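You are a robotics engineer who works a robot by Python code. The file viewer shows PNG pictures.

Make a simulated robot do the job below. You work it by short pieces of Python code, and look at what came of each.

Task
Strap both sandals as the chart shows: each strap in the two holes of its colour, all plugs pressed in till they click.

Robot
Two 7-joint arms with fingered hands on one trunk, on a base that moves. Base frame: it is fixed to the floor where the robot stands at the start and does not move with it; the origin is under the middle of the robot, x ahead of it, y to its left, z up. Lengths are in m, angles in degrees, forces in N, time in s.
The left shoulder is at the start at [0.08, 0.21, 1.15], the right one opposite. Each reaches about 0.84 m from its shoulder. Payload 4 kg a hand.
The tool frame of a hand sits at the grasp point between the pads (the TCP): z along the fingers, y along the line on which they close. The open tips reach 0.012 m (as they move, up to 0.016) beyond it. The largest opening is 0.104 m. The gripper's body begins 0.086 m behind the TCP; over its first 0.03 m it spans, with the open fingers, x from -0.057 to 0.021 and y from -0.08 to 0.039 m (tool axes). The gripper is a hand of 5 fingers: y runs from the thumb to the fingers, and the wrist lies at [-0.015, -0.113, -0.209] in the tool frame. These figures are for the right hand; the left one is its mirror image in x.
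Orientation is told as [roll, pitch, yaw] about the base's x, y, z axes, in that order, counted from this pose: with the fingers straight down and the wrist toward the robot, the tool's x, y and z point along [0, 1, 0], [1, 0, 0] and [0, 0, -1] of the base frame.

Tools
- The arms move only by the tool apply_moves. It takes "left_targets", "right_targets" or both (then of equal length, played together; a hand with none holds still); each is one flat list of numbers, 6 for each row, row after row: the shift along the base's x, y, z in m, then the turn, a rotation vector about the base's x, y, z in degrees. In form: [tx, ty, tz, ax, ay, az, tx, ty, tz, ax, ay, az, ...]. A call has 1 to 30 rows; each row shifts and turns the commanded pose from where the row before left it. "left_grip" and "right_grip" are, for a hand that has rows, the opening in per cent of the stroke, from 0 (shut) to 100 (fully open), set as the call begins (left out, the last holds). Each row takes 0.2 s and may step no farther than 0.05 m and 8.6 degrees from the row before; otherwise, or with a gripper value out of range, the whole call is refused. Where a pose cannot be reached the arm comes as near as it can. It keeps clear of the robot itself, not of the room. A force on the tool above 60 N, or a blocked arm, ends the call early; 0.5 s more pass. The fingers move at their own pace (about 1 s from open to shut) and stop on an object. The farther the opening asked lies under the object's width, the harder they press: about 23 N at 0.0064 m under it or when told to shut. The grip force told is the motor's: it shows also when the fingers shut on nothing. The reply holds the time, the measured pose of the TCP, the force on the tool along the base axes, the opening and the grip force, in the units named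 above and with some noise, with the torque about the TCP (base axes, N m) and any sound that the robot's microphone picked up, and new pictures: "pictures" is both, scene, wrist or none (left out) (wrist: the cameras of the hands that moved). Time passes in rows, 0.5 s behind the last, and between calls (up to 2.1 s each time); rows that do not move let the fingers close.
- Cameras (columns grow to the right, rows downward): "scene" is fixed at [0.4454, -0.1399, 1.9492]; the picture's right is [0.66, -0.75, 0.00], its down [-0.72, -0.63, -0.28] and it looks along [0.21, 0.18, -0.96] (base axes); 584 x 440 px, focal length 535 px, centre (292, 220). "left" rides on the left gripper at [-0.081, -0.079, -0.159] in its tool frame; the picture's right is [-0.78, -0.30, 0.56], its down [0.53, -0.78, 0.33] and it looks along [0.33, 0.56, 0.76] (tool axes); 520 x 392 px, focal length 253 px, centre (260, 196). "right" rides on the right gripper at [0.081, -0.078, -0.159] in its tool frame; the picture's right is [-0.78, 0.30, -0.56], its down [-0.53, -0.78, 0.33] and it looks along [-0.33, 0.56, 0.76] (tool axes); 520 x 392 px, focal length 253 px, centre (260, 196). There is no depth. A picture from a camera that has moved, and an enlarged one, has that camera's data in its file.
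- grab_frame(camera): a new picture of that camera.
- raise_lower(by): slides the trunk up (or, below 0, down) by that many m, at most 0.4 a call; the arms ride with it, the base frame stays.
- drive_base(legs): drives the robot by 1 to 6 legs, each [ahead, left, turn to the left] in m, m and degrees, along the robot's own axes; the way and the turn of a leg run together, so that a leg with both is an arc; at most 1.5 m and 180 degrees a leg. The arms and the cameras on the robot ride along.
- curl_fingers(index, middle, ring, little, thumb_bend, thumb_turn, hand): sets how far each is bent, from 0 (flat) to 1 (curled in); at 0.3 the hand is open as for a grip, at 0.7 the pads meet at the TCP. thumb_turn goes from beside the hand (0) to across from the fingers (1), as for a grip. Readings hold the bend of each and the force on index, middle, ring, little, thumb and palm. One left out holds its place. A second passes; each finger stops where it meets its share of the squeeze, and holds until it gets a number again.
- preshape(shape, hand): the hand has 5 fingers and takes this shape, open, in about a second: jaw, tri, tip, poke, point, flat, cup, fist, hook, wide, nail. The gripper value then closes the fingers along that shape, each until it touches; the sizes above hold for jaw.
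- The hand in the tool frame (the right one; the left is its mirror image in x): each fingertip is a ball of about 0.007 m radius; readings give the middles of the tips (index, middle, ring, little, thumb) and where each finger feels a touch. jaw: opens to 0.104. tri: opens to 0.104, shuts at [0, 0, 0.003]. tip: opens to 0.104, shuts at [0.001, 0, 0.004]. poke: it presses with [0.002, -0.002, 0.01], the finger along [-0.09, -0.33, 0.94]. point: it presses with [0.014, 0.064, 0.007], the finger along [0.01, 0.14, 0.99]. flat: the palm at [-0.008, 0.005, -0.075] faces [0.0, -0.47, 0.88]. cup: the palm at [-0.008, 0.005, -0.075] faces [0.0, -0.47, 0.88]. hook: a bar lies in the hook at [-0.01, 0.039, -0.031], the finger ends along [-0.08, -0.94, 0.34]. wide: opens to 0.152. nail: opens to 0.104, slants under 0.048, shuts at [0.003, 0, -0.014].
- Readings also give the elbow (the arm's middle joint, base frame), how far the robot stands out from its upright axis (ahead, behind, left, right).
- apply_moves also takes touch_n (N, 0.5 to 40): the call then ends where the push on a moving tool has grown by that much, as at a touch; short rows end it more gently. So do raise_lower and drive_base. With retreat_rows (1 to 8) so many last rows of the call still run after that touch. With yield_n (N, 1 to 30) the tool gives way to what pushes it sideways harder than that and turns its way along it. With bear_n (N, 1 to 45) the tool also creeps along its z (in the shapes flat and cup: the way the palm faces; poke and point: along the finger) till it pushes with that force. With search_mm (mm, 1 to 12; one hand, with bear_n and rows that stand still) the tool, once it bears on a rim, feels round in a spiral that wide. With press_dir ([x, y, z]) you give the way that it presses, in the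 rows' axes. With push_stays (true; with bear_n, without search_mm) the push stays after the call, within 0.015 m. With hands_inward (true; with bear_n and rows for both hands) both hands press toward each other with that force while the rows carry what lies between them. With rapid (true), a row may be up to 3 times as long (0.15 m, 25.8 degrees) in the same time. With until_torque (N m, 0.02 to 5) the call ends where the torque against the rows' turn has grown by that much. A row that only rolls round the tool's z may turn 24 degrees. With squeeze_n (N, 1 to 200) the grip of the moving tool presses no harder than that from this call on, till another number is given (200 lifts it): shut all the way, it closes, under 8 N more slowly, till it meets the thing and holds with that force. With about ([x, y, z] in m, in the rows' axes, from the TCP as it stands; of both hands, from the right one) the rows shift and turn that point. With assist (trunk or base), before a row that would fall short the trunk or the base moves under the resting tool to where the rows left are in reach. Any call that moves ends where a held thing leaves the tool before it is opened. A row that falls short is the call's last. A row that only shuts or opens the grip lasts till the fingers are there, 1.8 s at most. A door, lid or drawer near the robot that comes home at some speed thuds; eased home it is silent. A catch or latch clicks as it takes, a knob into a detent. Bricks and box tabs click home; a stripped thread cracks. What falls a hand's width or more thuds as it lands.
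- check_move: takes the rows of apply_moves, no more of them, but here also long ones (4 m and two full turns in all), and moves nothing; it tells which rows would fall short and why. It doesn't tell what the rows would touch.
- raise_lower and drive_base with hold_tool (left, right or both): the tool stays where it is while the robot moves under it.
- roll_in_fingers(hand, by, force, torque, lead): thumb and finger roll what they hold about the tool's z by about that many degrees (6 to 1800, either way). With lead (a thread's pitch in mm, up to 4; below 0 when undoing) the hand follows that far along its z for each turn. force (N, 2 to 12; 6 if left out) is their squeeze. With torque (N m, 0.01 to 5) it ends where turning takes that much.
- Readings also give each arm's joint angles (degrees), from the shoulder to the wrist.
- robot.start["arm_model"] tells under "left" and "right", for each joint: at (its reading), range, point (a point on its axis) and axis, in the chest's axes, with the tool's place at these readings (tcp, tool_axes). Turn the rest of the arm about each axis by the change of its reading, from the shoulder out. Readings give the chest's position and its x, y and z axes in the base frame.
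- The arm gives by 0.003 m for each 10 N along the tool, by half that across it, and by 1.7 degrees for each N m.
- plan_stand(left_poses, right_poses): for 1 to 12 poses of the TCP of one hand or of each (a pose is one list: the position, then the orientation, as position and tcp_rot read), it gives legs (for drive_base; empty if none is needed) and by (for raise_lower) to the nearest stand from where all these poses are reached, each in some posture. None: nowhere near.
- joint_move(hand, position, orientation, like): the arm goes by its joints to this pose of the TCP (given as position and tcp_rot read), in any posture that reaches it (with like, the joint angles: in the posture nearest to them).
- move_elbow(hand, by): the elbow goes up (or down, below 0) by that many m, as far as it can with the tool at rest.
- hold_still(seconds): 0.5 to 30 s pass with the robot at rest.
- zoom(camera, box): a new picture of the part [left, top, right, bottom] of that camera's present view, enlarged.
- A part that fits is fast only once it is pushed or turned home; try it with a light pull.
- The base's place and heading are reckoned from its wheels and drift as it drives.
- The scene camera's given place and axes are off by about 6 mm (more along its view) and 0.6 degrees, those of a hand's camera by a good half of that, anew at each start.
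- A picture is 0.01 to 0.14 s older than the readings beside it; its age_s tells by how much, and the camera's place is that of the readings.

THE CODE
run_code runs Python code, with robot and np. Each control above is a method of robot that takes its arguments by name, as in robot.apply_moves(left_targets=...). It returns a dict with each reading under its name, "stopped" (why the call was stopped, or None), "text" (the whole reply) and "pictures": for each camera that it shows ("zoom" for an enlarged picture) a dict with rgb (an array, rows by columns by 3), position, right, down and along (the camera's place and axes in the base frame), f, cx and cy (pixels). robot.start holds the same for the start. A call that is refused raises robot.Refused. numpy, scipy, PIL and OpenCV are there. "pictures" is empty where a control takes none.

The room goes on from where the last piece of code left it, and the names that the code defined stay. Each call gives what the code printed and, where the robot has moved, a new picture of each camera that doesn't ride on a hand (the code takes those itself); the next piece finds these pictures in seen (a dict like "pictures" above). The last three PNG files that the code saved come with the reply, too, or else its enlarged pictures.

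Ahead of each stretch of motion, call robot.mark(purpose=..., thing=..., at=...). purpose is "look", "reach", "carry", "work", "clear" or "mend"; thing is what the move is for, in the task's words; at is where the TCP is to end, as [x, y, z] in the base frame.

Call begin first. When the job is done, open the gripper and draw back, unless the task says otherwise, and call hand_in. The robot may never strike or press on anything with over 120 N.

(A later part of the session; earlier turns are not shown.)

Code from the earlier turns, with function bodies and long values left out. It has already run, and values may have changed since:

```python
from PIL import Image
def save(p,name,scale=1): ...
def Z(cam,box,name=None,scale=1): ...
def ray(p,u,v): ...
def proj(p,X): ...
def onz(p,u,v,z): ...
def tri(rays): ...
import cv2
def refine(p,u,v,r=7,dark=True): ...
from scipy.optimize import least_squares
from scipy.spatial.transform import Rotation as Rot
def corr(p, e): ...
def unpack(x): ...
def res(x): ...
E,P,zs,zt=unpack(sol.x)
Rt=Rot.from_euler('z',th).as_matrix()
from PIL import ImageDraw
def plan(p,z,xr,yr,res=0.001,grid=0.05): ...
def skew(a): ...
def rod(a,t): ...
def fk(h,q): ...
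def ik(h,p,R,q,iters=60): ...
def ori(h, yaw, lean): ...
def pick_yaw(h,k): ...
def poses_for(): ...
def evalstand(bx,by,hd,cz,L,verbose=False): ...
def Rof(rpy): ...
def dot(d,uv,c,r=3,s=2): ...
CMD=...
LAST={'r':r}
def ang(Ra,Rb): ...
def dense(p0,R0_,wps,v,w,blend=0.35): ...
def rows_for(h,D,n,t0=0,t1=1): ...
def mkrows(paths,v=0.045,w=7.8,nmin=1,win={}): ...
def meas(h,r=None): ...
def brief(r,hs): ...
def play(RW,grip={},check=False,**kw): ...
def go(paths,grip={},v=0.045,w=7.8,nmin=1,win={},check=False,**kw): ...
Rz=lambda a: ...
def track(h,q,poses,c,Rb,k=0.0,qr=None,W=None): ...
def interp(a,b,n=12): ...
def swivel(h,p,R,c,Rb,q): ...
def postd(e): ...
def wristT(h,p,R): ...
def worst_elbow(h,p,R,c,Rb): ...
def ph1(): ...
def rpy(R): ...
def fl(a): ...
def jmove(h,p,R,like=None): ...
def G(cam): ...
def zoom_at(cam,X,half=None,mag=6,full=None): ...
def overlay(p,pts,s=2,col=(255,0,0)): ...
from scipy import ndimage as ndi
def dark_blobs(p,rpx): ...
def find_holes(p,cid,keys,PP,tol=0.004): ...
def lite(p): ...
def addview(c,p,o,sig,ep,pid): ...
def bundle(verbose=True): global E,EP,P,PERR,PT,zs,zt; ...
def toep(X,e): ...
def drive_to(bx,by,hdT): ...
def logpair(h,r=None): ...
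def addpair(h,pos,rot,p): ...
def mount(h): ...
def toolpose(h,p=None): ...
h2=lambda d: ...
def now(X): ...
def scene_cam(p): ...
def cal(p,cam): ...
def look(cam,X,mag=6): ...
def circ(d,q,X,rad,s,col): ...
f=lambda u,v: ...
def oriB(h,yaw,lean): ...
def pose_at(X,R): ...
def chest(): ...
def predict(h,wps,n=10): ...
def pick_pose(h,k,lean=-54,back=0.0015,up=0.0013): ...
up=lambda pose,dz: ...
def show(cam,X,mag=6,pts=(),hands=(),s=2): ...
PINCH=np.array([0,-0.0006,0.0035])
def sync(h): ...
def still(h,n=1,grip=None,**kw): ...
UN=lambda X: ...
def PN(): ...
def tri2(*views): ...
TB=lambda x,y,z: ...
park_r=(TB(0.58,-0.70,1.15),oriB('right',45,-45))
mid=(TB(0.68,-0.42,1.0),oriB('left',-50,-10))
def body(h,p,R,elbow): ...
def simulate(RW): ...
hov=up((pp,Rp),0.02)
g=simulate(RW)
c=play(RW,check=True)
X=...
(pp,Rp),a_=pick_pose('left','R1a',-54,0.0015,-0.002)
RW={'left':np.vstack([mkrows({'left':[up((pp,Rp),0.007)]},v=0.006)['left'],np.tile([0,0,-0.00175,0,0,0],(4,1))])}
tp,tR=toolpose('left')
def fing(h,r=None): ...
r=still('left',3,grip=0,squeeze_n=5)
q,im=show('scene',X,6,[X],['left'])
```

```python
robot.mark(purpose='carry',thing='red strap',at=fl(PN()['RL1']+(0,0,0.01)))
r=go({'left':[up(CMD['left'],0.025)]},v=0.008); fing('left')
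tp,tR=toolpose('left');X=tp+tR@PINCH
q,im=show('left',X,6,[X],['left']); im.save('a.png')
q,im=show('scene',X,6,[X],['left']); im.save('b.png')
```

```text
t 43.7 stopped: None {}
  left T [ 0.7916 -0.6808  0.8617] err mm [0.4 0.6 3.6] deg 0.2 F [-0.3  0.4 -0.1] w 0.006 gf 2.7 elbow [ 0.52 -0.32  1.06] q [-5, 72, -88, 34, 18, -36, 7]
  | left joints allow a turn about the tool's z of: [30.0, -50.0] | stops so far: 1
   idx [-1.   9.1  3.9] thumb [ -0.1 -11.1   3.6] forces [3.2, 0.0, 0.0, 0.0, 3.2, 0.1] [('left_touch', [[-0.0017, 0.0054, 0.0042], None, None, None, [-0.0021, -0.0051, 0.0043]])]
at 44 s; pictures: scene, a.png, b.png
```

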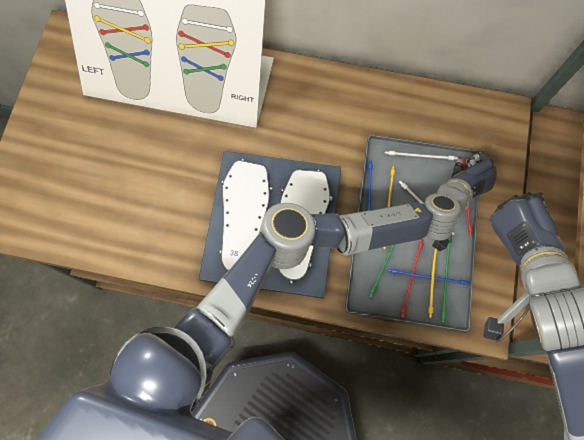

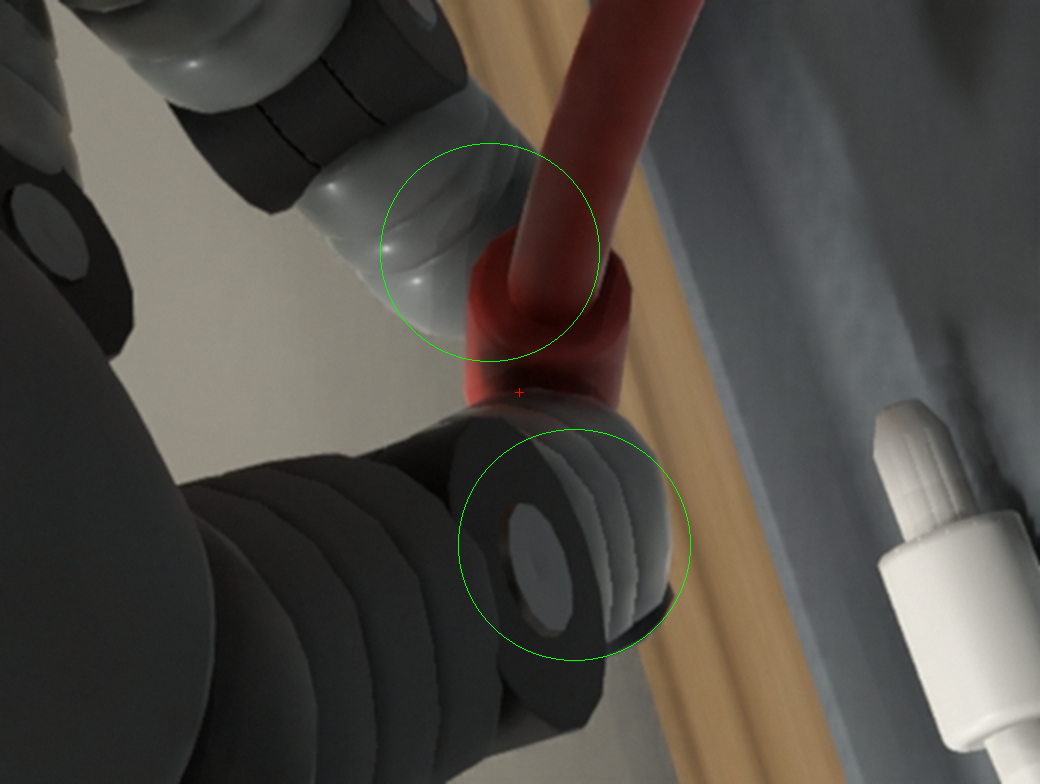

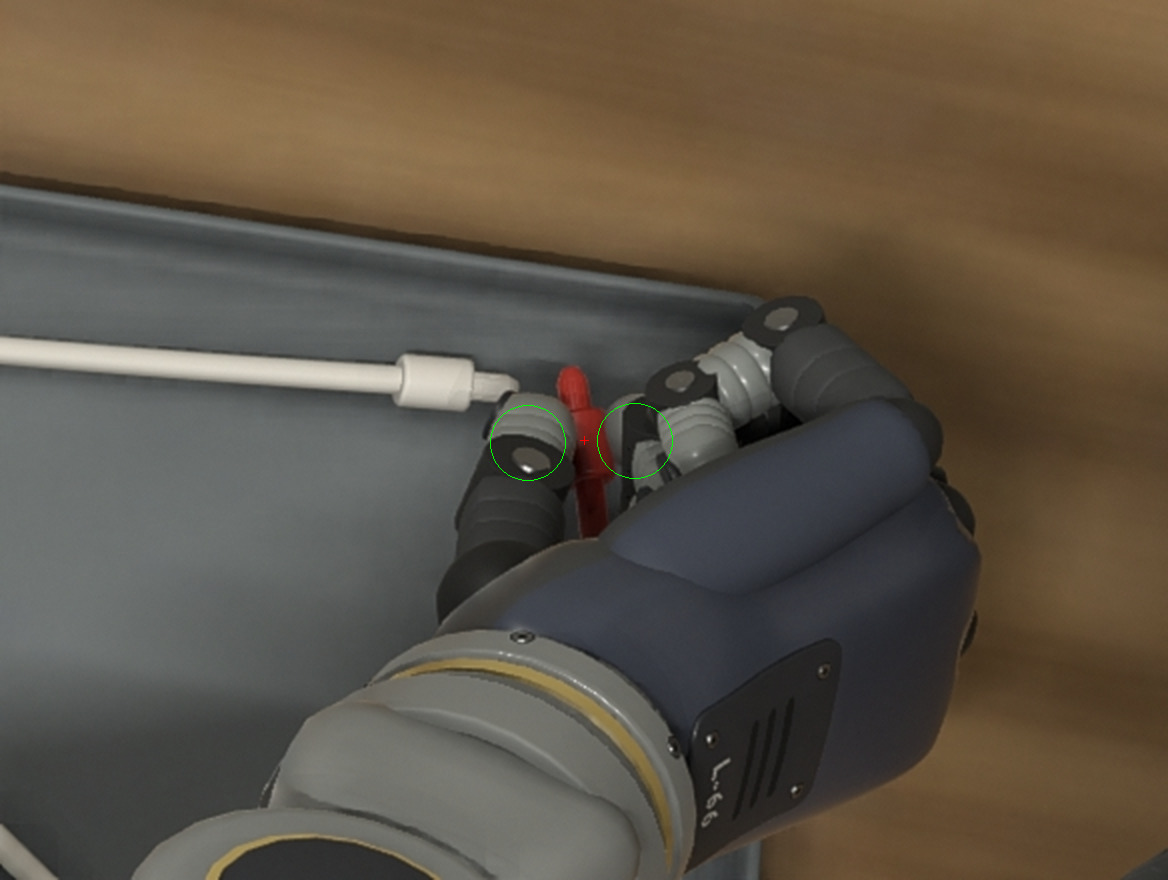

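```python
sync('left');sync('right')
N=PN()
def touchmid(h,r=None):
    t=(r or LAST['r'])[h+'_touch']; return (np.array(t[0])+np.array(t[4]))/2
gc=touchmid('left'); print(gc)
Rins=oriB('left',0,36)
hovA=(N['RL1']+(0,0,0.05)-Rins@gc,Rins)
p1=(TB(0.778,-0.655,0.925),oriB('left',-76,-48))
p2=(TB(0.73,-0.50,0.975),oriB('left',-45,-15))
wait_r=(TB(0.62,-0.57,1.0),oriB('right',20,30))
RW=mkrows({'left':[p1,p2,hovA],'right':[wait_r]},v=0.035,w=6.5,win={'right':(0.5,1)})
g=simulate(RW); c=play(RW,check=True)
```

```text
[-0.0019   0.00015  0.00425]
  sim left 27 rows q [84, 32, -66, 112, 46, -73, 38] err 0.0000 elbow [ 0.33 -0.05  0.89] table 0.10 post 0.50
  sim right 27 rows q [14, 74, -52, 58, 88, -78, -2] err 0.0000 elbow [ 0.28 -0.76  1.06] table 0.27 post 0.13
  arm-arm gap min 0.048 at row 5, end 0.254
27 rows: every row is in reach
left fingertips at the last pose, as now bent (base frame): [[0.723, 0.123, 0.903], [0.689, 0.15, 0.944], [0.677, 0.162, 0.94], [0.67, 0.172, 0.938], [0.705, 0.112, 0.904]]
right fingertips at the last pose, as now bent (base frame): [[0.841, -0.114, 0.997], [0.854, -0.153, 1.036], [0.867, -0.166, 1.036], [0.876, -0.175, 1.036], [0.817, -0.147, 0.997]]
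at 44 s; pictures: scene
```

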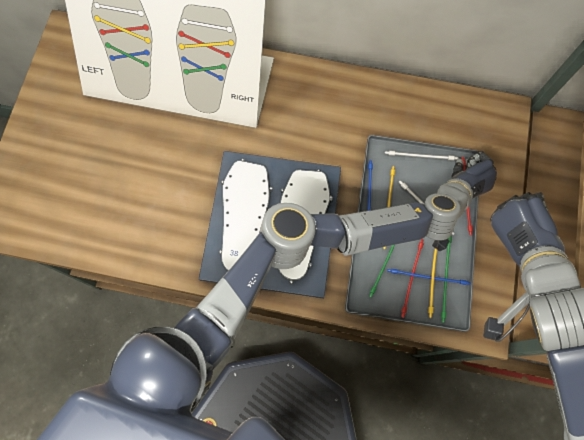

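```python
wait_r=(TB(0.64,-0.54,0.98),oriB('right',40,-10))
RW=mkrows({'left':[p1,p2,hovA],'right':[wait_r]},v=0.035,w=6.5,win={'right':(0.55,1)})
g=simulate(RW); c=robot.check_move(**{h+'_targets':fl(RW[h].ravel()) for h in RW})
if g>0.04 and 'every row' in c['text']:
    robot.mark(purpose='carry',thing='red strap',at=fl(hovA[0]-(0,0,0.04)))
    r=play(RW); fing('left')
```

```text
sim left 20 rows q [84, 32, -66, 112, 46, -73, 38] err 0.0000 elbow [ 0.33 -0.05  0.89] table 0.10 post 0.50
  sim right 20 rows q [9, 78, -65, 70, 69, -71, -15] err 0.0000 elbow [ 0.3  -0.75  1.09] table 0.28 post 0.12
  arm-arm gap min 0.049 at row 3, end 0.202
t 48.9 stopped: None {}
  left T [ 0.6619 -0.2962  0.9058] err mm [ 0.8 -1.2  0.3] deg 0.3 F [ 0.7 -0.2 -0.6] w 0.0033 gf 2.8 elbow [ 0.32 -0.05  0.89] q [84, 32, -65, 113, 45, -74, 38]
  right T [ 0.6393 -0.539   0.9815] err mm [-0.7  1.   1.5] deg 0.1 F [-0.6  0.5  0.3] w 0.0261 gf 0.1 elbow [ 0.3  -0.75  1.08] q [9, 78, -64, 71, 68, -72, -15]
  | left joints allow a turn about the tool's z of: [200.0, -130.0] | right joints allow a turn about the tool's z of: [150.0, -70.0] | stops so far: 1
   idx [-1.   9.1  3.9] thumb [-0.6 -9.6  3. ] forces [2.6, 0.1, 0.0, 0.0, 2.7, 0.1] [('left_touch', [[-0.0022, 0.0043, 0.0061], None, None, None, [-0.0013, -0.0036, 0.0048]])]
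at 49 s; pictures: scene
```

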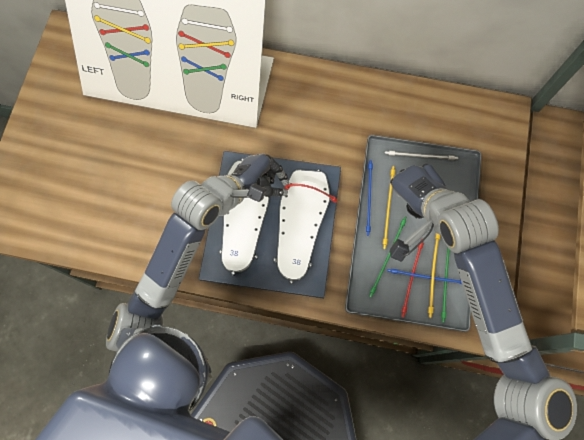

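```python
logpair('left');logpair('right')
tp,tR=toolpose('left');X=tp+tR@touchmid('left')
q,im=show('right',X+TB(0,-0.04,0.0),1.5,[X],[]); im.save('a.png')
q,im=show('scene',X+TB(0,-0.04,0.0),4,[X],[]); im.save('b.png')
q,im=show('left',X,1,[X],[]); im.save('c.png')
```

```text
at 49 s; pictures: a.png, b.png, c.png
```

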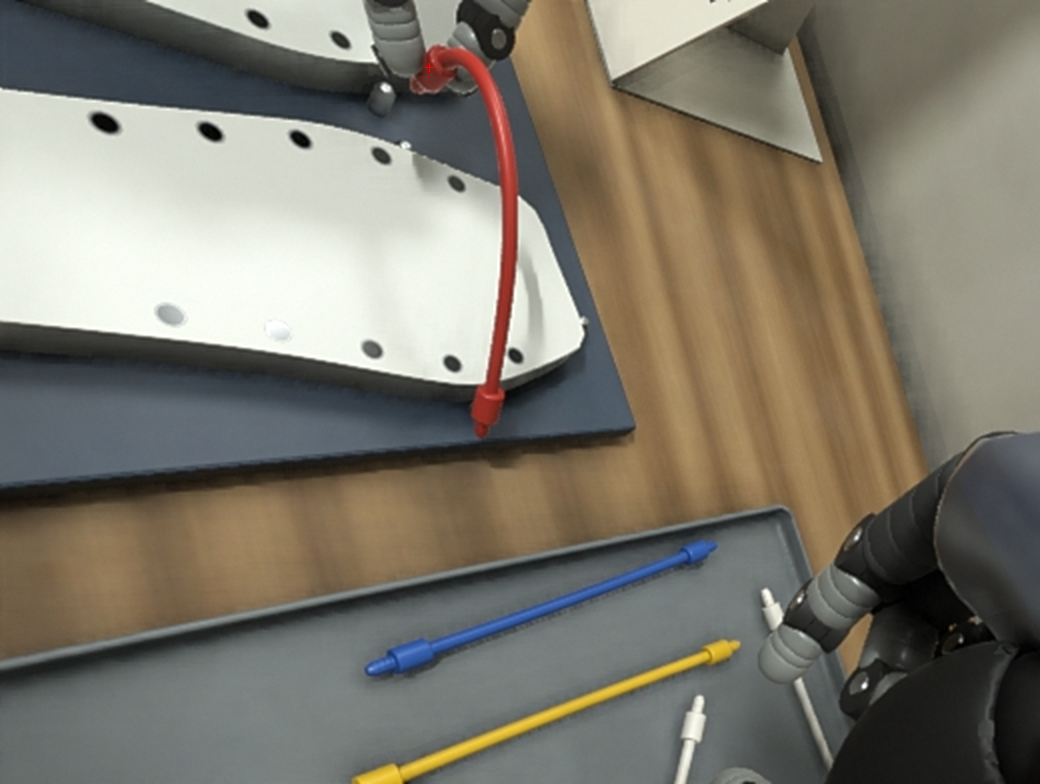

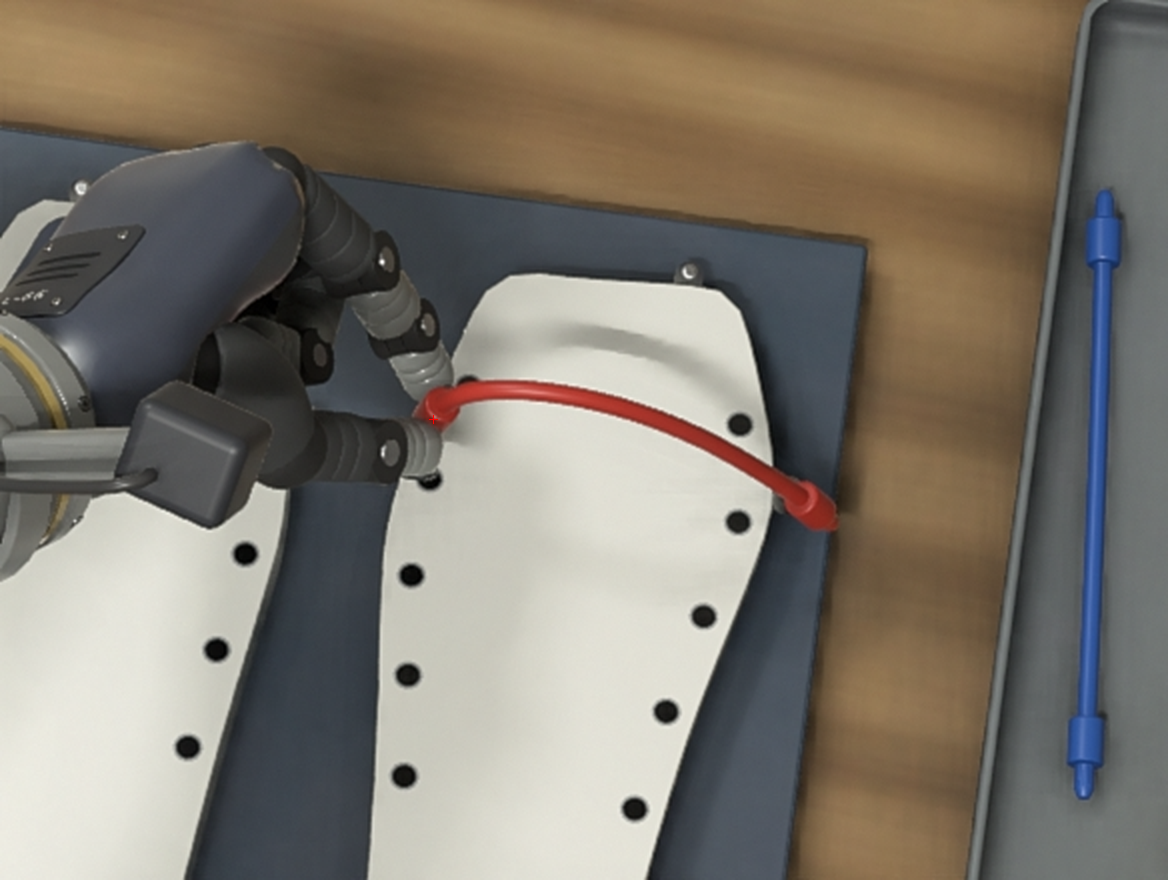

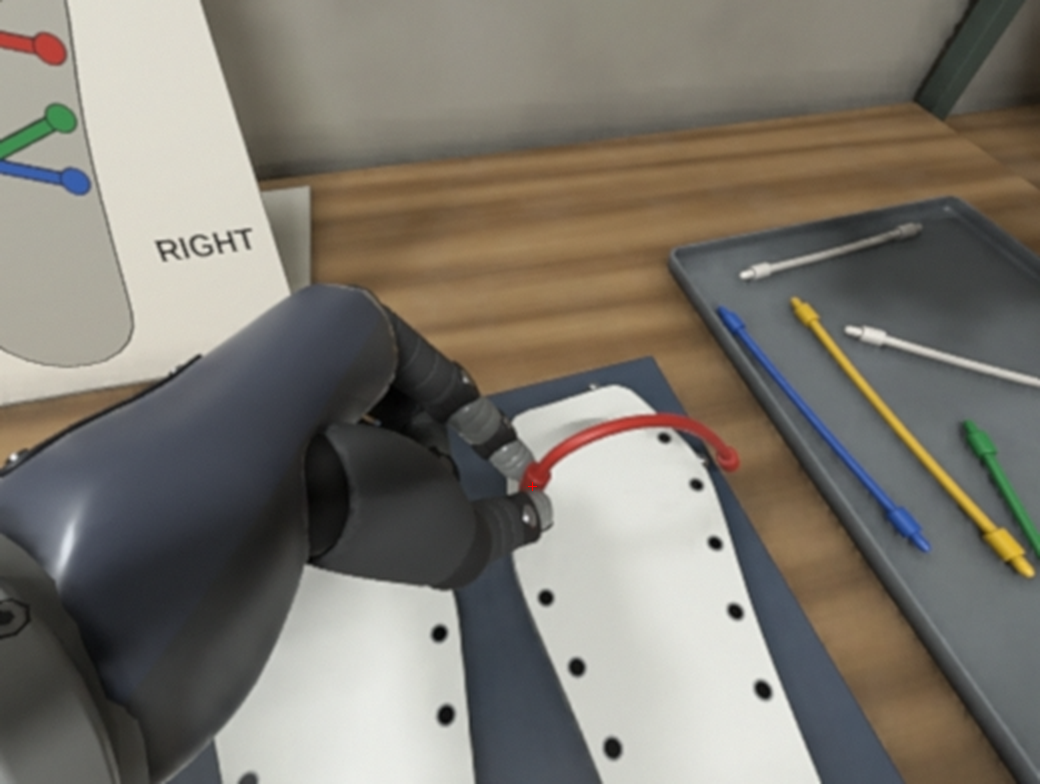

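```python
def grid(ims,name,cols=2):
    w=max(i.width for i in ims);h=max(i.height for i in ims);n=len(ims);rows=(n+cols-1)//cols
    G_=Image.new('RGB',(w*cols,h*rows))
    for k,i in enumerate(ims): G_.paste(i,((k%cols)*w,(k//cols)*h))
    G_.save(name)
qa={}
for cam,n,m in (('right','a.png',9),('scene','b.png',14),('left','c.png',6)):
    qa[cam],im=show(cam,X,m,[X],[]); im.save(n)
```

```text
at 49 s; pictures: a.png, b.png, c.png
```

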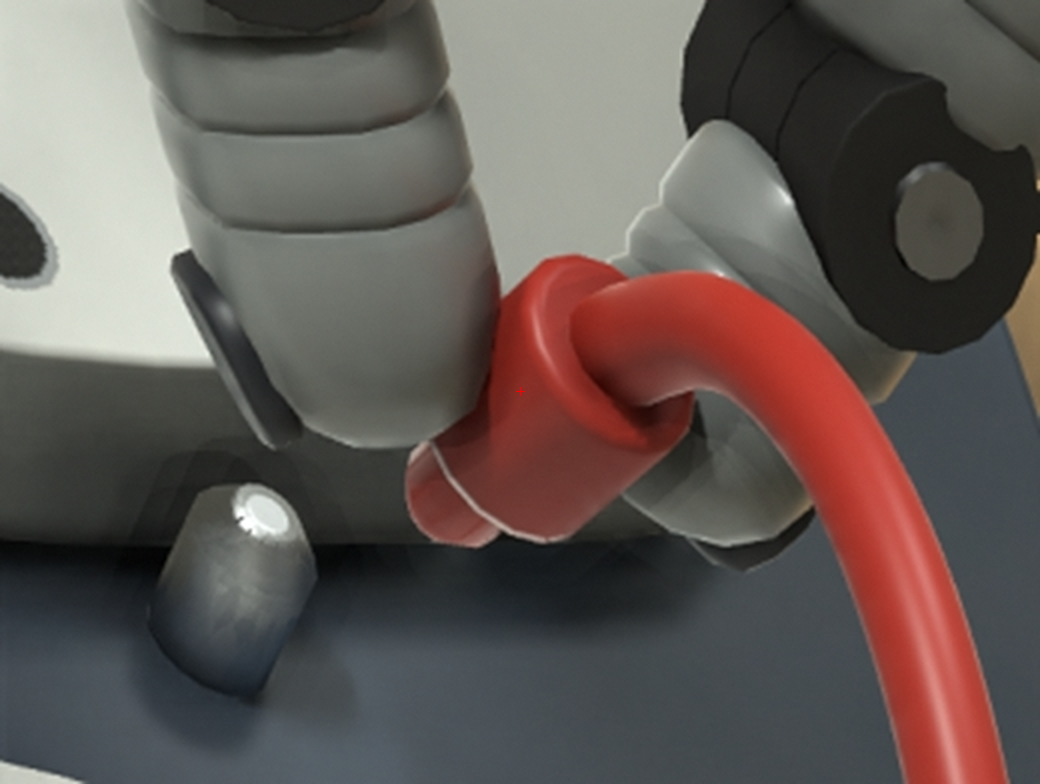

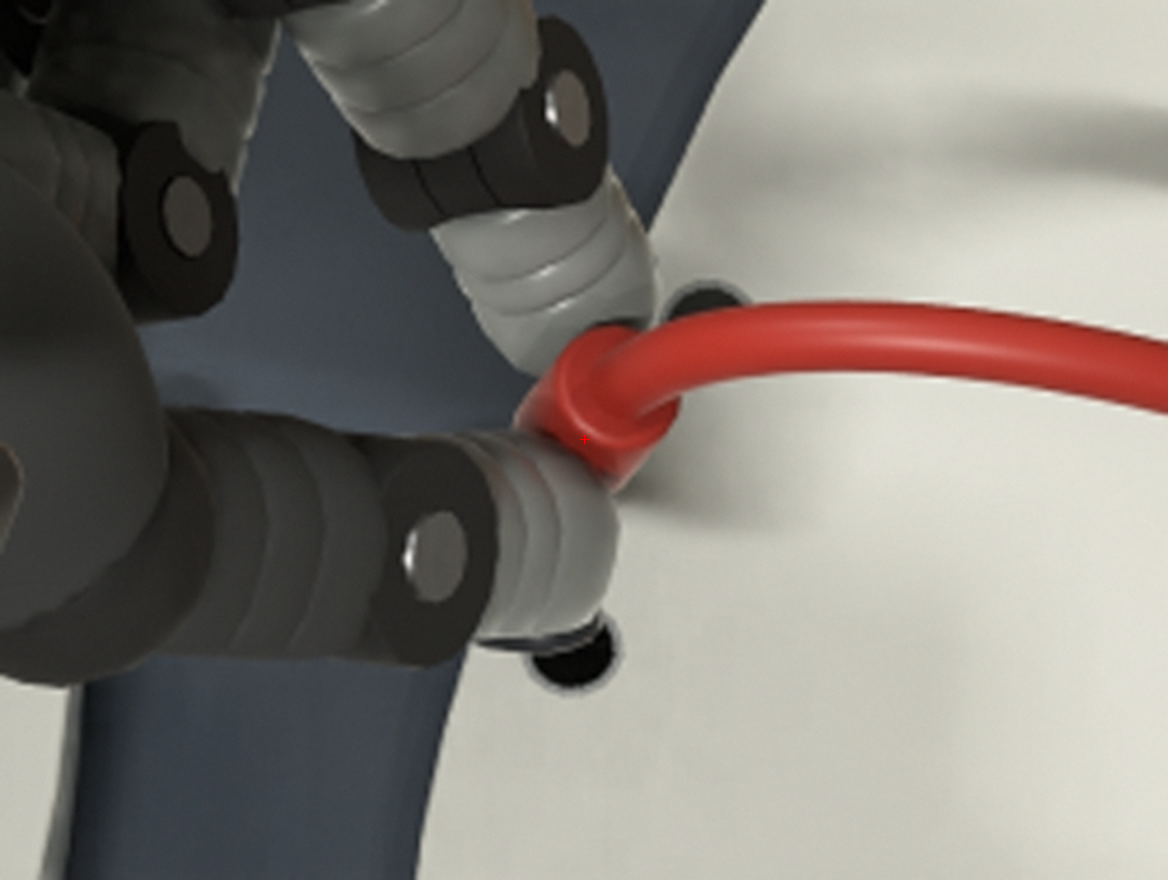

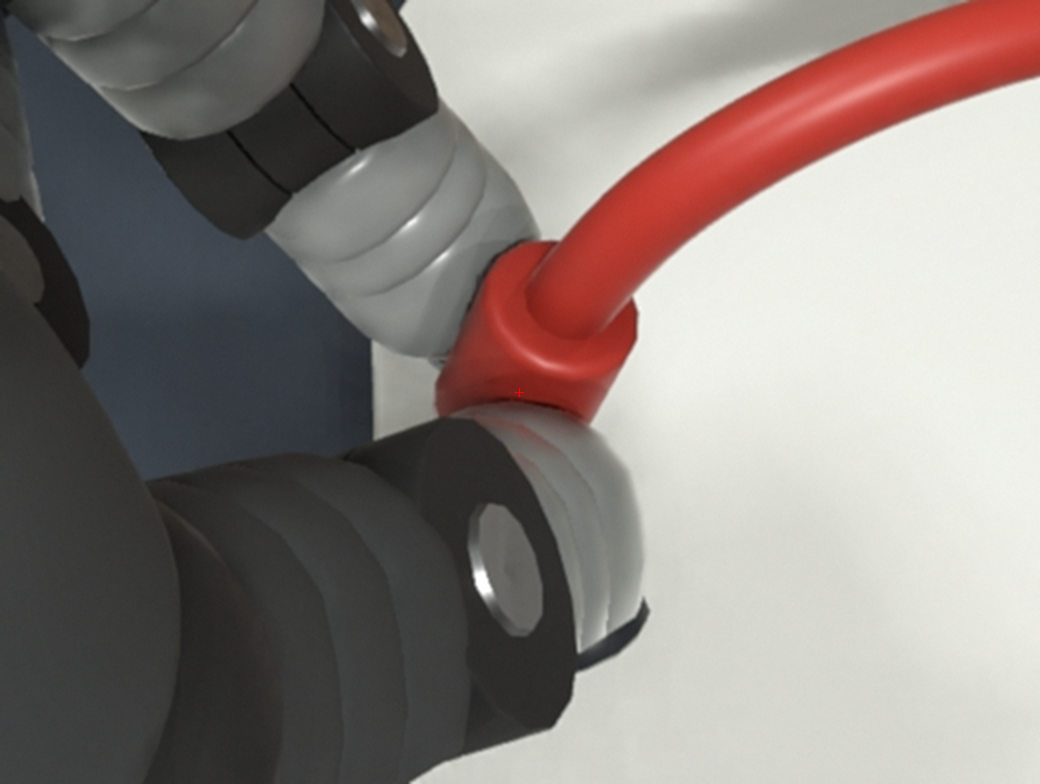

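```python
RC=0.0056;LC=0.014;RP=0.003;LP=0.0095
PROF_C=[(-LC/2,RC-0.0009),(-LC/2+0.0003,RC-0.0003),(-LC/2+0.0009,RC),(LC/2-0.0009,RC),(LC/2-0.0003,RC-0.0003),(LC/2,RC-0.0009)]
PROF_P=[(LC/2,RP),(LC/2+LP-0.0035,RP),(LC/2+LP-0.0005,0.0019),(LC/2+LP,0.0012)]
_t=np.linspace(0,2*np.pi,48,endpoint=False)
def frame(a):
    u=np.cross(a,[0.3,0.8,0.52]);u/=np.linalg.norm(u);return u,np.cross(a,u)
def rings(c,a,prof):
    u,v=frame(a); return np.array([c+s*a+r_*(np.outer(np.cos(_t),u)+np.outer(np.sin(_t),v)) for s,r_ in prof]).reshape(-1,3)
from scipy.spatial import ConvexHull
def hull(q,c,a,prof):
    uv=proj(q,rings(c,a,prof)); H_=ConvexHull(uv); return uv[H_.vertices],H_.equations
def sdist(eq,pts): return (pts@eq[:,:2].T+eq[:,2]).max(1)
def drawplug(im,q,c,a,s=2,col=(0,255,255)):
    d=ImageDraw.Draw(im)
    for prof in (PROF_C,PROF_P):
        h_,_=hull(q,c,a,prof); d.line([tuple(x) for x in np.vstack([h_,h_[:1]])*s],fill=col)
    h_=proj(q,rings(c,a,[(-LC/2,RP)])); d.line([tuple(x) for x in np.vstack([h_,h_[:1]])*s],fill=col)
    return im
def colmask(q,col):
    im=np.asarray(q['rgb']).astype(np.float32); R_,G_,B_=im[...,0],im[...,1],im[...,2]; S=im.sum(2)+20
    if col=='R': return np.clip(((R_-np.maximum(G_,B_))/S-0.05)/0.2,0,1)*np.clip((0.10-(G_-B_)/S)/0.03,0,1)
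    if col=='G': return np.clip(((G_-np.maximum(R_,B_))/S-0.02)/0.12,0,1)
    if col=='B': return np.clip(((B_-(R_+G_)/2)/S-0.10)/0.16,0,1)
    if col=='Y': return np.clip((((R_+G_)/2-B_)/S-0.17)/0.12,0,1)
def edges(q,c,a,col,rng_mm,occ=()):
    z=(c-q['position'])@q['along']; ppm=q['f']/z/1000; out=[]
    M=colmask(q,col) if col!='W' else cv2.GaussianBlur(np.asarray(q['rgb']).astype(np.float32).mean(2),(0,0),0.8)/60
    hc,ec=hull(q,c,a,PROF_C);hp,ep=hull(q,c,a,PROF_P); _,ek=hull(q,c,a,[(-LC/2,RP*1.25),(-LC/2-0.012,RP*1.6)])
    for part,h_,other in ((0,hc,[ep,ek]),(1,hp,[ec])):
        L=np.r_[0,np.cumsum(np.linalg.norm(np.diff(np.vstack([h_,h_[:1]]),axis=0),axis=1))]; hh=np.vstack([h_,h_[:1]])
        for s in np.arange(0,L[-1],0.7*ppm):
            pt=np.array([np.interp(s,L,hh[:,j]) for j in (0,1)]); i=min(np.searchsorted(L,s,'right')-1,len(h_)-1); t=hh[i+1]-hh[i]; n=np.array([t[1],-t[0]]); n/=np.linalg.norm(n)
            if any(sdist(e,pt[None])[0]<0.4*ppm for e in other): continue
            if any(np.linalg.norm(pt-o)<r_ for o,r_ in occ): continue
            ts=np.arange(-rng_mm*ppm,rng_mm*ppm+0.1,0.5); pp_=pt+ts[:,None]*n
            if (pp_<1).any() or (pp_[:,0]>M.shape[1]-2).any() or (pp_[:,1]>M.shape[0]-2).any(): continue
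            pr=ndi.map_coordinates(M,[pp_[:,1]-0.5,pp_[:,0]-0.5],order=1); g=-ndi.gaussian_filter1d(pr,max(1.5,0.25*ppm),order=1,mode='nearest')*max(1.5,0.25*ppm)
            if col=='W': g=np.abs(g)
            j=g.argmax()
            if g[j]>(0.12 if col!='W' else 0.05) and 0<j<len(g)-1: out.append((part,*pp_[j]))
    return np.array(out).reshape(-1,3),ppm
def fitplug(views,c,a,col,occ3=(),prior=None,steps=(2.0,1.2,0.7,0.5),shift=0.0005):
    c=np.array(c,float);a=np.array(a,float);a/=np.linalg.norm(a); sh=np.zeros((len(views),2)); c00,a00=c.copy(),a.copy()
    for rng in steps:
        ED=[]
        for i,q in enumerate(views):
            dc=sh[i,0]*q['right']+sh[i,1]*q['down']
            occ=[(proj(q,o),r_*q['f']/((o-q['position'])@q['along'])) for o,r_ in occ3 if (o-c)@q['along']<0.002]
            ED.append(edges(q,c+dc,a,col,rng,occ))
        u,v=frame(a)
        def rs(x):
            cc=c+x[:3];aa=a+x[3]*u+x[4]*v;aa/=np.linalg.norm(aa);r_=[]
            for i,(q,(e,ppm)) in enumerate(zip(views,ED)):
                dc=x[5+2*i]*q['right']+x[6+2*i]*q['down']
                for part,prof in ((0,PROF_C),(1,PROF_P)):
                    pts=e[e[:,0]==part,1:]
                    if len(pts): r_.append(sdist(hull(q,cc+dc,aa,prof)[1],pts)/ppm/0.2)
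            r_.append(x[5:]/shift*2); pr=prior or (0.01,0.5); r_.append((cc-c00)/pr[0]*2); r_.append((aa-a00)/pr[1]*2)
            return np.concatenate(r_)
        s=least_squares(rs,np.r_[np.zeros(5),sh.ravel()],x_scale=np.r_[[1e-3]*3,[.05]*2,[1e-3]*sh.size],loss='cauchy',f_scale=1.5,max_nfev=25)
        c=c+s.x[:3];a=a+s.x[3]*u+s.x[4]*v;a/=np.linalg.norm(a);sh=s.x[5:].reshape(-1,2)
    return c,a,sh,ED
def crop_show(q,c,a,sh=(0,0),ED=None,half=0.02,size=440,pts=()):
    z=(c-q['position'])@q['along']; hp=half*q['f']/z; uv=proj(q,c); s=size/(2*hp)
    Mx=np.array([[s,0,-(uv[0]-hp)*s+0.5*s-0.5],[0,s,-(uv[1]-hp)*s+0.5*s-0.5]])
    im=Image.fromarray(cv2.warpAffine(np.asarray(q['rgb']).astype(np.uint8),Mx,(size,size),flags=cv2.INTER_CUBIC))
    q2=dict(q);q2['f']=q['f']*s;q2['cx']=(q['cx']-uv[0]+hp)*s;q2['cy']=(q['cy']-uv[1]+hp)*s
    if a is not None: drawplug(im,q2,c+sh[0]*q['right']+sh[1]*q['down'],a,1)
    d=ImageDraw.Draw(im)
    if ED is not None:
        for _,u,v in ED[0]: x,y=(u-uv[0]+hp)*s,(v-uv[1]+hp)*s; d.ellipse([x-1,y-1,x+1,y+1],fill=(255,0,255))
    for X_ in pts:
        x,y=proj(q2,X_); d.line([(x-5,y),(x+5,y)],fill=(255,128,0)); d.line([(x,y-5),(x,y+5)],fill=(255,128,0))
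    return im
def tilt(a):
    aT=Rt.T@a; return 'axisT %s tilt from down %.1f'%(aT.round(3),np.degrees(np.arccos(-aT[2])))
top,e=tri2((qa['right'],(612,350)),(qa['scene'],(620,388)),(qa['left'],(566,306)));print(Rt.T@top,e)
o,d=ray(qa['right'],447/2,505/2); L=LC+LP; b=(o-top)@d; disc=b*b-((o-top)@(o-top)-L*L); tip=o+d*(-b+np.sqrt(disc))
a0=(tip-top)/L;print(tilt(a0))
vs=[qa[k] for k in qa]
c,a,sh,ED=fitplug(vs,top+a0*LC/2,a0,'R')
print(Rt.T@c,tilt(a),(sh*1000).round(1),'in tool',(tR.T@(c-tp)*1000).round(1),(tR.T@a).round(3))
grid([crop_show(q,c,a,s,e) for q,s,e in zip(vs,sh,ED)],'a.png',3)
qb={cam:look(cam,TB(0.66,-0.40,0.88),5) for cam in ('right','scene','left')}
grid([overlay(q,[],1) for q in qb.values()],'b.png',3)
```

```text
[ 0.66304206 -0.30322062  0.9091892 ] [0.1 0.4 0.4]
axisT [ 0.036  0.304 -0.952] tilt from down 17.8
[ 0.6727036  -0.29914172  0.87832951] axisT [-0.052  0.262 -0.964] tilt from down 15.5 [[  0.  -17.6]
 [ -0.    0.1]
 [  6.3  -2.9]] in tool [12.7 11.6 23.3] [ 0.779 -0.045  0.625]
at 49 s; pictures: a.png, b.png
```

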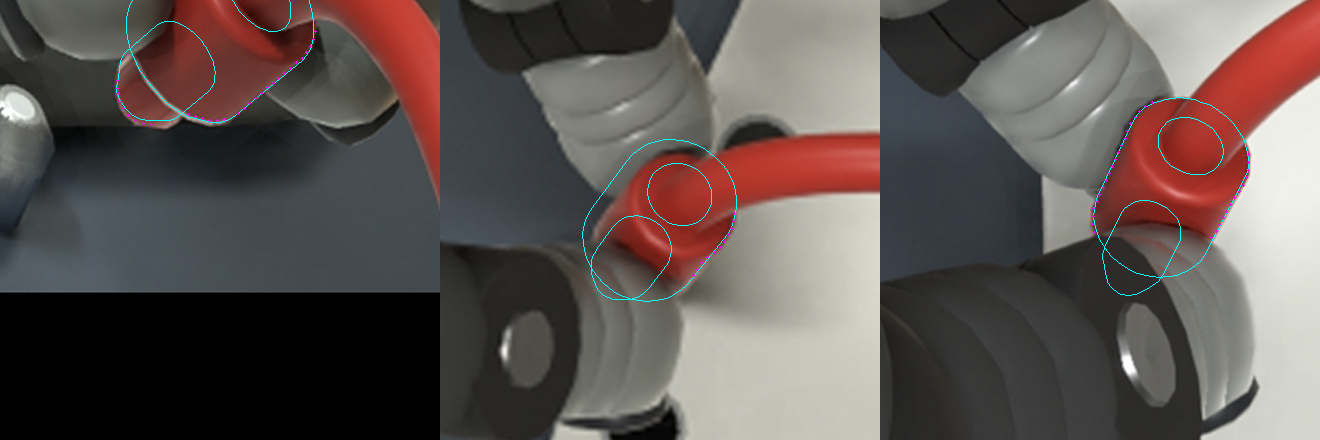

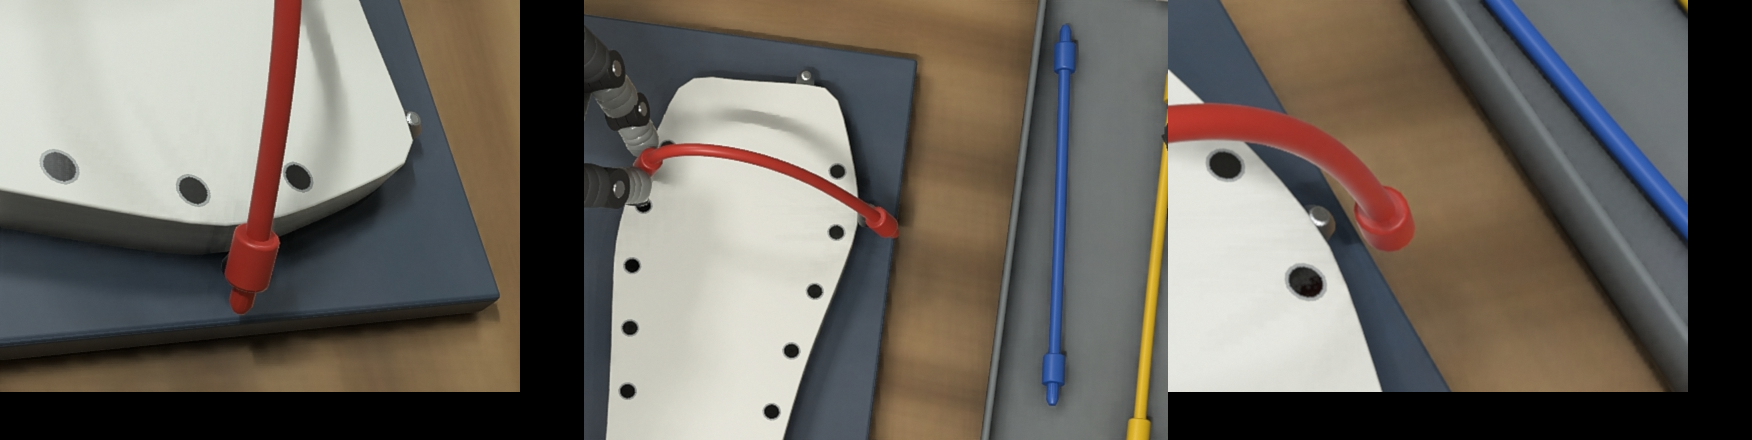

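```python
def setdims(rc,lc,rp,lp):
    global RC,LC,RP,LP,PROF_C,PROF_P
    RC,LC,RP,LP=rc,lc,rp,lp
    PROF_C=[(-LC/2,RC-0.0009),(-LC/2+0.0003,RC-0.0003),(-LC/2+0.0009,RC),(LC/2-0.0009,RC),(LC/2-0.0003,RC-0.0003),(LC/2,RC-0.0009)]
    PROF_P=[(LC/2,RP),(LC/2+LP-0.0035,RP),(LC/2+LP-0.0005,0.0018),(LC/2+LP,0.0011)]
rob=lambda r,c=1.5:np.sign(r)*c*np.sqrt(np.log1p((r/c)**2))
def fitplug(views,c,a,col,occ3=(),prior=None,steps=(2.0,1.2,0.7,0.5),shift=0.0005,dims=False):
    c=np.array(c,float);a=np.array(a,float);a/=np.linalg.norm(a); sh=np.zeros((len(views),2)); c00,a00=c.copy(),a.copy(); nv=2*len(views)
    for rng in steps:
        ED=[]
        for i,q in enumerate(views):
            dc=sh[i,0]*q['right']+sh[i,1]*q['down']
            occ=[(proj(q,o),r_*q['f']/((o-q['position'])@q['along'])) for o,r_ in occ3 if (o-c)@q['along']<0.002]
            ED.append(edges(q,c+dc,a,col,rng,occ))
        u,v=frame(a)
        def rs(x):
            if dims: setdims(*x[5+nv:])
            cc=c+x[:3];aa=a+x[3]*u+x[4]*v;aa/=np.linalg.norm(aa);r_=[]
            for i,(q,(e,ppm)) in enumerate(zip(views,ED)):
                dc=x[5+2*i]*q['right']+x[6+2*i]*q['down']
                for part,prof in ((0,PROF_C),(1,PROF_P)):
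                    pts=e[e[:,0]==part,1:]
                    if len(pts): r_.append(rob(sdist(hull(q,cc+dc,aa,prof)[1],pts)/ppm/max(0.2,rng/4)))
            r_.append(x[5:5+nv]/shift*2); pr=prior or (0.005,0.4); r_.append((cc-c00)/pr[0]*2); r_.append((aa-a00)/pr[1]*2)
            return np.concatenate(r_)
        x0=np.r_[np.zeros(5),sh.ravel(),[RC,LC,RP,LP] if dims else []]
        s=least_squares(rs,x0,x_scale=np.r_[[1e-3]*3,[.05]*2,[1e-3]*(len(x0)-5)],max_nfev=25,diff_step=None)
        c=c+s.x[:3];a=a+s.x[3]*u+s.x[4]*v;a/=np.linalg.norm(a);sh=s.x[5:5+nv].reshape(-1,2)
        if dims: setdims(*s.x[5+nv:])
    return c,a,sh,ED
cB,e=tri2((qb['right'],(2*252,2*261)),(qb['scene'],(2*(882-584),2*221)),(qb['left'],(2*(1385-1168),2*219)));print(Rt.T@cB,e)
vb=list(qb.values())
cB,aB,shB,EDB=fitplug(vb,cB,TB(0,-0.45,-0.89),'R',dims=True)
print(Rt.T@cB,tilt(aB),(shB*1000).round(1),np.array([RC,LC,RP,LP])*1000)
c,a,sh,ED=fitplug(vs,top+a0*LC/2,a0,'R')
print(Rt.T@c,tilt(a),(sh*1000).round(1),'in tool',(tR.T@(c-tp)*1000).round(1),(tR.T@a).round(3))
grid([crop_show(q,c,a,s,e) for q,s,e in zip(vs,sh,ED)]+[crop_show(q,cB,aB,s,e) for q,s,e in zip(vb,shB,EDB)],'a.png',3)
```

```text
[ 0.66756541 -0.40459189  0.85557289] [0.6 1.2 0.7]
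[ 0.66709914 -0.40408253  0.8565805 ] axisT [ 0.011 -0.476 -0.879] tilt from down 28.4 [[ 0.1  0.5]
 [-0.8 -0.4]
 [ 0.5  0.1]] [ 5.01087223 14.04983699  2.68701682  9.31256554]
[ 0.66328009 -0.30124456  0.90237287] axisT [-0.027  0.266 -0.964] tilt from down 15.5 [[ 0.1 -0.2]
 [-0.4 -0.1]
 [ 0.5  0. ]] in tool [-3.1  2.   5.2] [ 0.782 -0.02   0.623]
at 49 s; pictures: a.png
```

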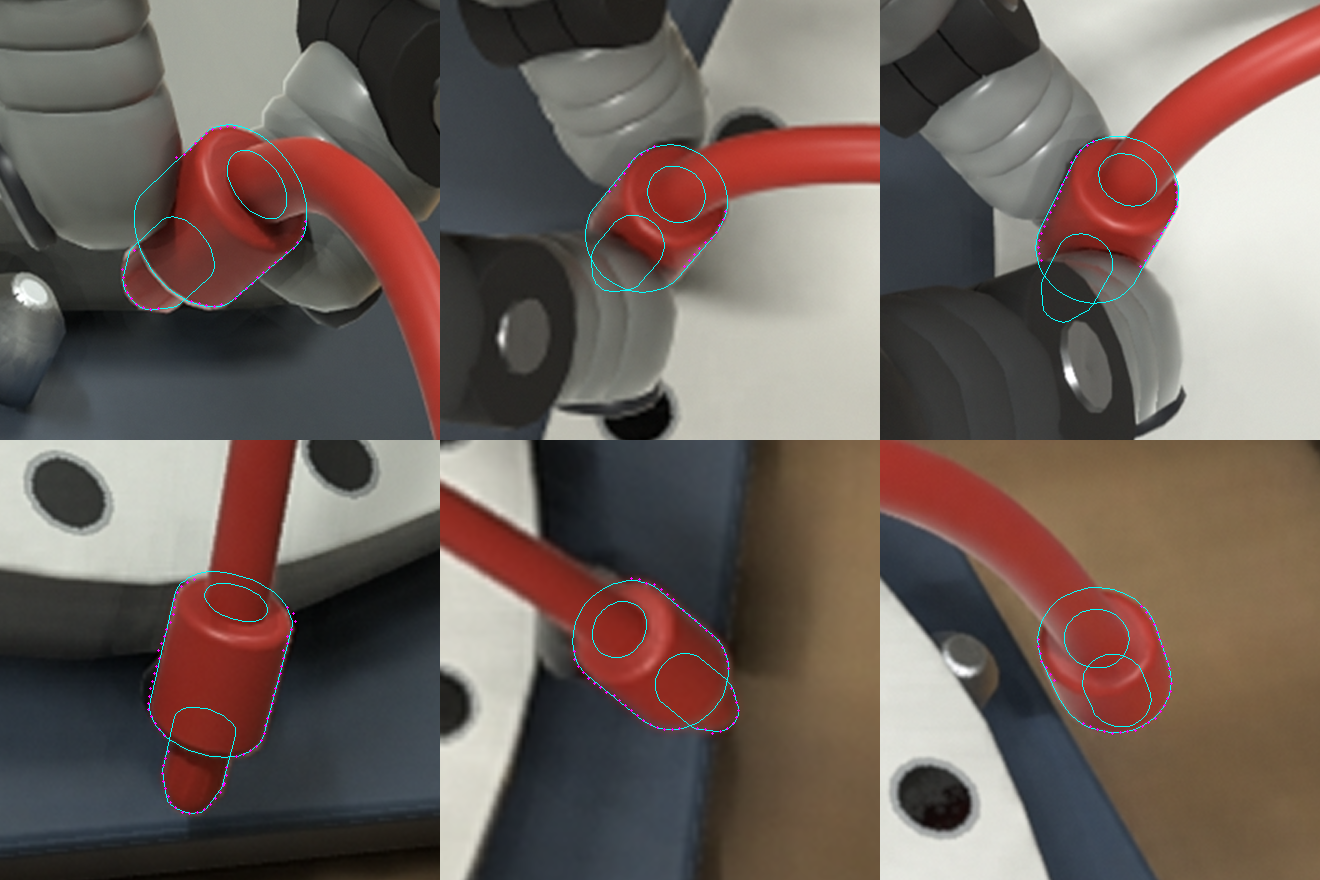

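```python
setdims(0.005,0.014,0.0027,0.0093)
Sq=cal(G('scene'),'scene'); Xw=now(P['W2b']); uv=proj(Sq,Xw)
tp0=TB(0.7415,-0.6847,0.8385);tR0=oriB('right',4.5,-55)
for n,(u,v),xf in (('PIP',(645,222),-0.054),('DIP',(599,334),-0.049),('PIP far edge',(668,222),-0.052),('MCP bulge',(530,130),-0.054)):
    o,d=ray(Sq,uv[0]+(u-583)/12,uv[1]+(v-440)/12); o=tR0.T@(o-tp0);d=tR0.T@d; Y=o+d*(xf-o[0])/d[0]; print(n,(Y*1000).round(1))
# elastica: planar, clamped at A
from scipy.optimize import minimize
def elastica(th0,L,K,mt,n=24,floor=None):
    # th0: start angle from up; K=EI/w (m^3); mt: plug weight in cord metres
    ds=L/n
    def geom(t):
        mid=(np.r_[th0,t[:-1]]+t)/2; x=np.r_[0,np.cumsum(np.sin(mid))*ds]+0.007*np.sin(th0); z=np.r_[0,np.cumsum(np.cos(mid))*ds]+0.007*np.cos(th0); return x,z
    def en(t):
        x,z=geom(t); e=K/2*(np.diff(np.r_[th0,t])**2).sum()/ds+((z[1:]+z[:-1])/2).sum()*ds+mt*(z[-1]+0.008*np.cos(t[-1]))
        if floor is not None: e+=200*max(0,floor-(z[-1]+0.022*np.cos(t[-1])-0.0015))**2
        return e*1e3
    s=minimize(en,np.linspace(th0+0.2,2.6,n),method='L-BFGS-B',options=dict(maxiter=2000,ftol=1e-14,gtol=1e-9)); x,z=geom(s.x); t=s.x[-1]
    return x[-1]+0.007*np.sin(t),z[-1]+0.007*np.cos(t),180-np.degrees(t),z.max()
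Lr=0.1465-0.014
print('seen',np.linalg.norm((cB-c)[:2]),cB[2]-c[2],28.4)
for mt in (0.02,0.05,0.1):
    for K in (2e-4,3e-4,4e-4,5e-4,7e-4): print(mt,K,np.round(elastica(np.radians(15.5),Lr,K,mt),3))
```

```text
PIP [-54.   13.5 -47.2]
DIP [-49.   -8.2 -54.2]
PIP far edge [-52.   16.6 -38. ]
MCP bulge [-54.   21.9 -78.2]
seen 0.10290886133044702 -0.045792367702239045 28.4
0.02 0.0002 [ 1.0600e-01 -4.0000e-02  3.6113e+01  2.5000e-02]
0.02 0.0003 [1.2400e-01 3.0000e-03 6.1676e+01 3.3000e-02]
0.02 0.0004 [1.240e-01 4.600e-02 8.618e+01 4.800e-02]
0.02 0.0005 [1.1300e-01 8.1000e-02 1.0771e+02 7.9000e-02]
0.02 0.0007 [8.50000e-02 1.17000e-01 1.34584e+02 1.12000e-01]
0.05 0.0002 [ 0.087 -0.061 19.661  0.022]
0.05 0.0003 [ 1.0700e-01 -3.5000e-02  3.6338e+01  2.7000e-02]
0.05 0.0004 [ 1.2000e-01 -7.0000e-03  5.3205e+01  3.2000e-02]
0.05 0.0005 [1.2500e-01 2.2000e-02 6.9759e+01 3.9000e-02]
0.05 0.0007 [1.16000e-01 7.20000e-02 1.00316e+02 7.10000e-02]
0.1 0.0002 [ 0.071 -0.076  9.099  0.019]
0.1 0.0003 [ 0.088 -0.059 18.893  0.023]
0.1 0.0004 [ 1.0100e-01 -4.2000e-02  2.9451e+01  2.6000e-02]
0.1 0.0005 [ 1.1100e-01 -2.4000e-02  4.0185e+01  2.9000e-02]
0.1 0.0007 [1.2300e-01 1.1000e-02 6.1443e+01 3.7000e-02]
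at 49 s; pictures: none, as the robot has not moved
```

```python
def grasp_R(h,a,beta,yawT):
    y=Rt@Rz(yawT)@np.array([1.,0,0]); y=y-(y@a)*a; y/=np.linalg.norm(y); s=-1 if h=='right' else 1
    at=np.array([s*np.sin(np.radians(beta)),0,np.cos(np.radians(beta))]); yt=np.array([0,1.,0])
    return np.c_[a,y,np.cross(a,y)]@np.c_[at,yt,np.cross(at,yt)].T
GC={'right':np.array([0.0003,0.0,0.0036]),'left':np.array([-0.0003,0.0,0.0036])}
def grasp_pose(h,c,a,beta,yawT,back=0.0022):
    R=grasp_R(h,a,beta,yawT); return (c-back*a-R@GC[h],R)
back_off=lambda pose,d:(pose[0]-pose[1][:,2]*d,pose[1])
sync('left');sync('right')
gB=grasp_pose('right',cB+(0,0,0.03),aB,22,0)
RW=mkrows({'left':[up(CMD['left'],0.03)],'right':[back_off(gB,0.07),back_off(gB,0.022)]},v=0.035,w=7,win={'left':(0,0.6)})
g=simulate(RW); c_=robot.check_move(**{h+'_targets':fl(RW[h].ravel()) for h in RW});print(c_['text'][:60])
print(min(np.linalg.norm(a-b)-ra-rb for a,ra in body('left',*up(CMD['left'],0.03),np.array(LAST['r']['left_elbow'])) for b,rb in body('right',*gB,np.array(LAST['r']['right_elbow']))))
```

```text
sim left 9 rows q [80, 37, -62, 113, 48, -77, 43] err 0.0000 elbow [ 0.35 -0.03  0.91] table 0.11 post 0.76
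  sim right 9 rows q [-19, 77, -74, 57, 39, -74, 46] err 0.0000 elbow [ 0.36 -0.62  1.08] table 0.27 post 0.12
  arm-arm gap min -0.022 at row 6, end 0.006
every row is in reach
left fingertips at the last pose, as n
0.02621013425095937
at 49 s; pictures: scene
```

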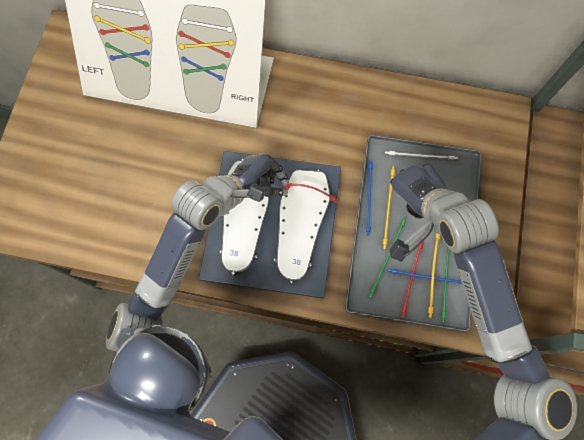

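```python
gB=grasp_pose('right',cB+(0,0,0.03),aB,26,0)
sh_=lambda pose,x,y,z:(pose[0]+TB(x,y,z),pose[1])
RW=mkrows({'left':[up(CMD['left'],0.03)],'right':[sh_(gB,0,-0.065,0.03),sh_(gB,0,-0.022,0.008)]},v=0.03,w=7,win={'left':(0,0.6)})
g=simulate(RW); c_=robot.check_move(**{h+'_targets':fl(RW[h].ravel()) for h in RW})
if g>0.02 and 'every row' in c_['text']:
    robot.mark(purpose='reach',thing='red strap, free plug',at=fl(gB[0]))
    r=play(RW); fing('left')
```

```text
sim left 9 rows q [80, 37, -62, 113, 48, -77, 43] err 0.0000 elbow [ 0.35 -0.03  0.91] table 0.11 post 0.76
  sim right 9 rows q [-13, 74, -72, 60, 39, -71, 44] err 0.0000 elbow [ 0.35 -0.65  1.06] table 0.25 post 0.12
  arm-arm gap min 0.035 at row 8, end 0.035
t 51.1 stopped: None {}
  left T [ 0.6605 -0.2952  0.9349] err mm [-0.8  0.5  0.2] deg 0.1 F [-0.6  0.5  0.7] w 0.0033 gf 2.5 elbow [ 0.35 -0.03  0.91] q [81, 37, -62, 114, 48, -77, 43]
  right T [ 0.6703 -0.4236  0.8992] err mm [ 3.3  1.6 -0.9] deg 0.4 F [-0.6  0.5 -0.7] w 0.0261 gf 0.0 elbow [ 0.34 -0.65  1.07] q [-14, 74, -72, 60, 39, -70, 45]
  | left joints allow a turn about the tool's z of: [200.0, -130.0] | right joints allow a turn about the tool's z of: [70.0, -80.0] | stops so far: 1
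   idx [-1.   9.1  3.9] thumb [-0.6 -9.6  3. ] forces [2.6, 0.0, 0.0, 0.0, 2.6, 0.1] [('left_touch', [[-0.0022, 0.0043, 0.0059], None, None, None, [-0.0011, -0.0038, 0.005]])]
at 51 s; pictures: scene
```

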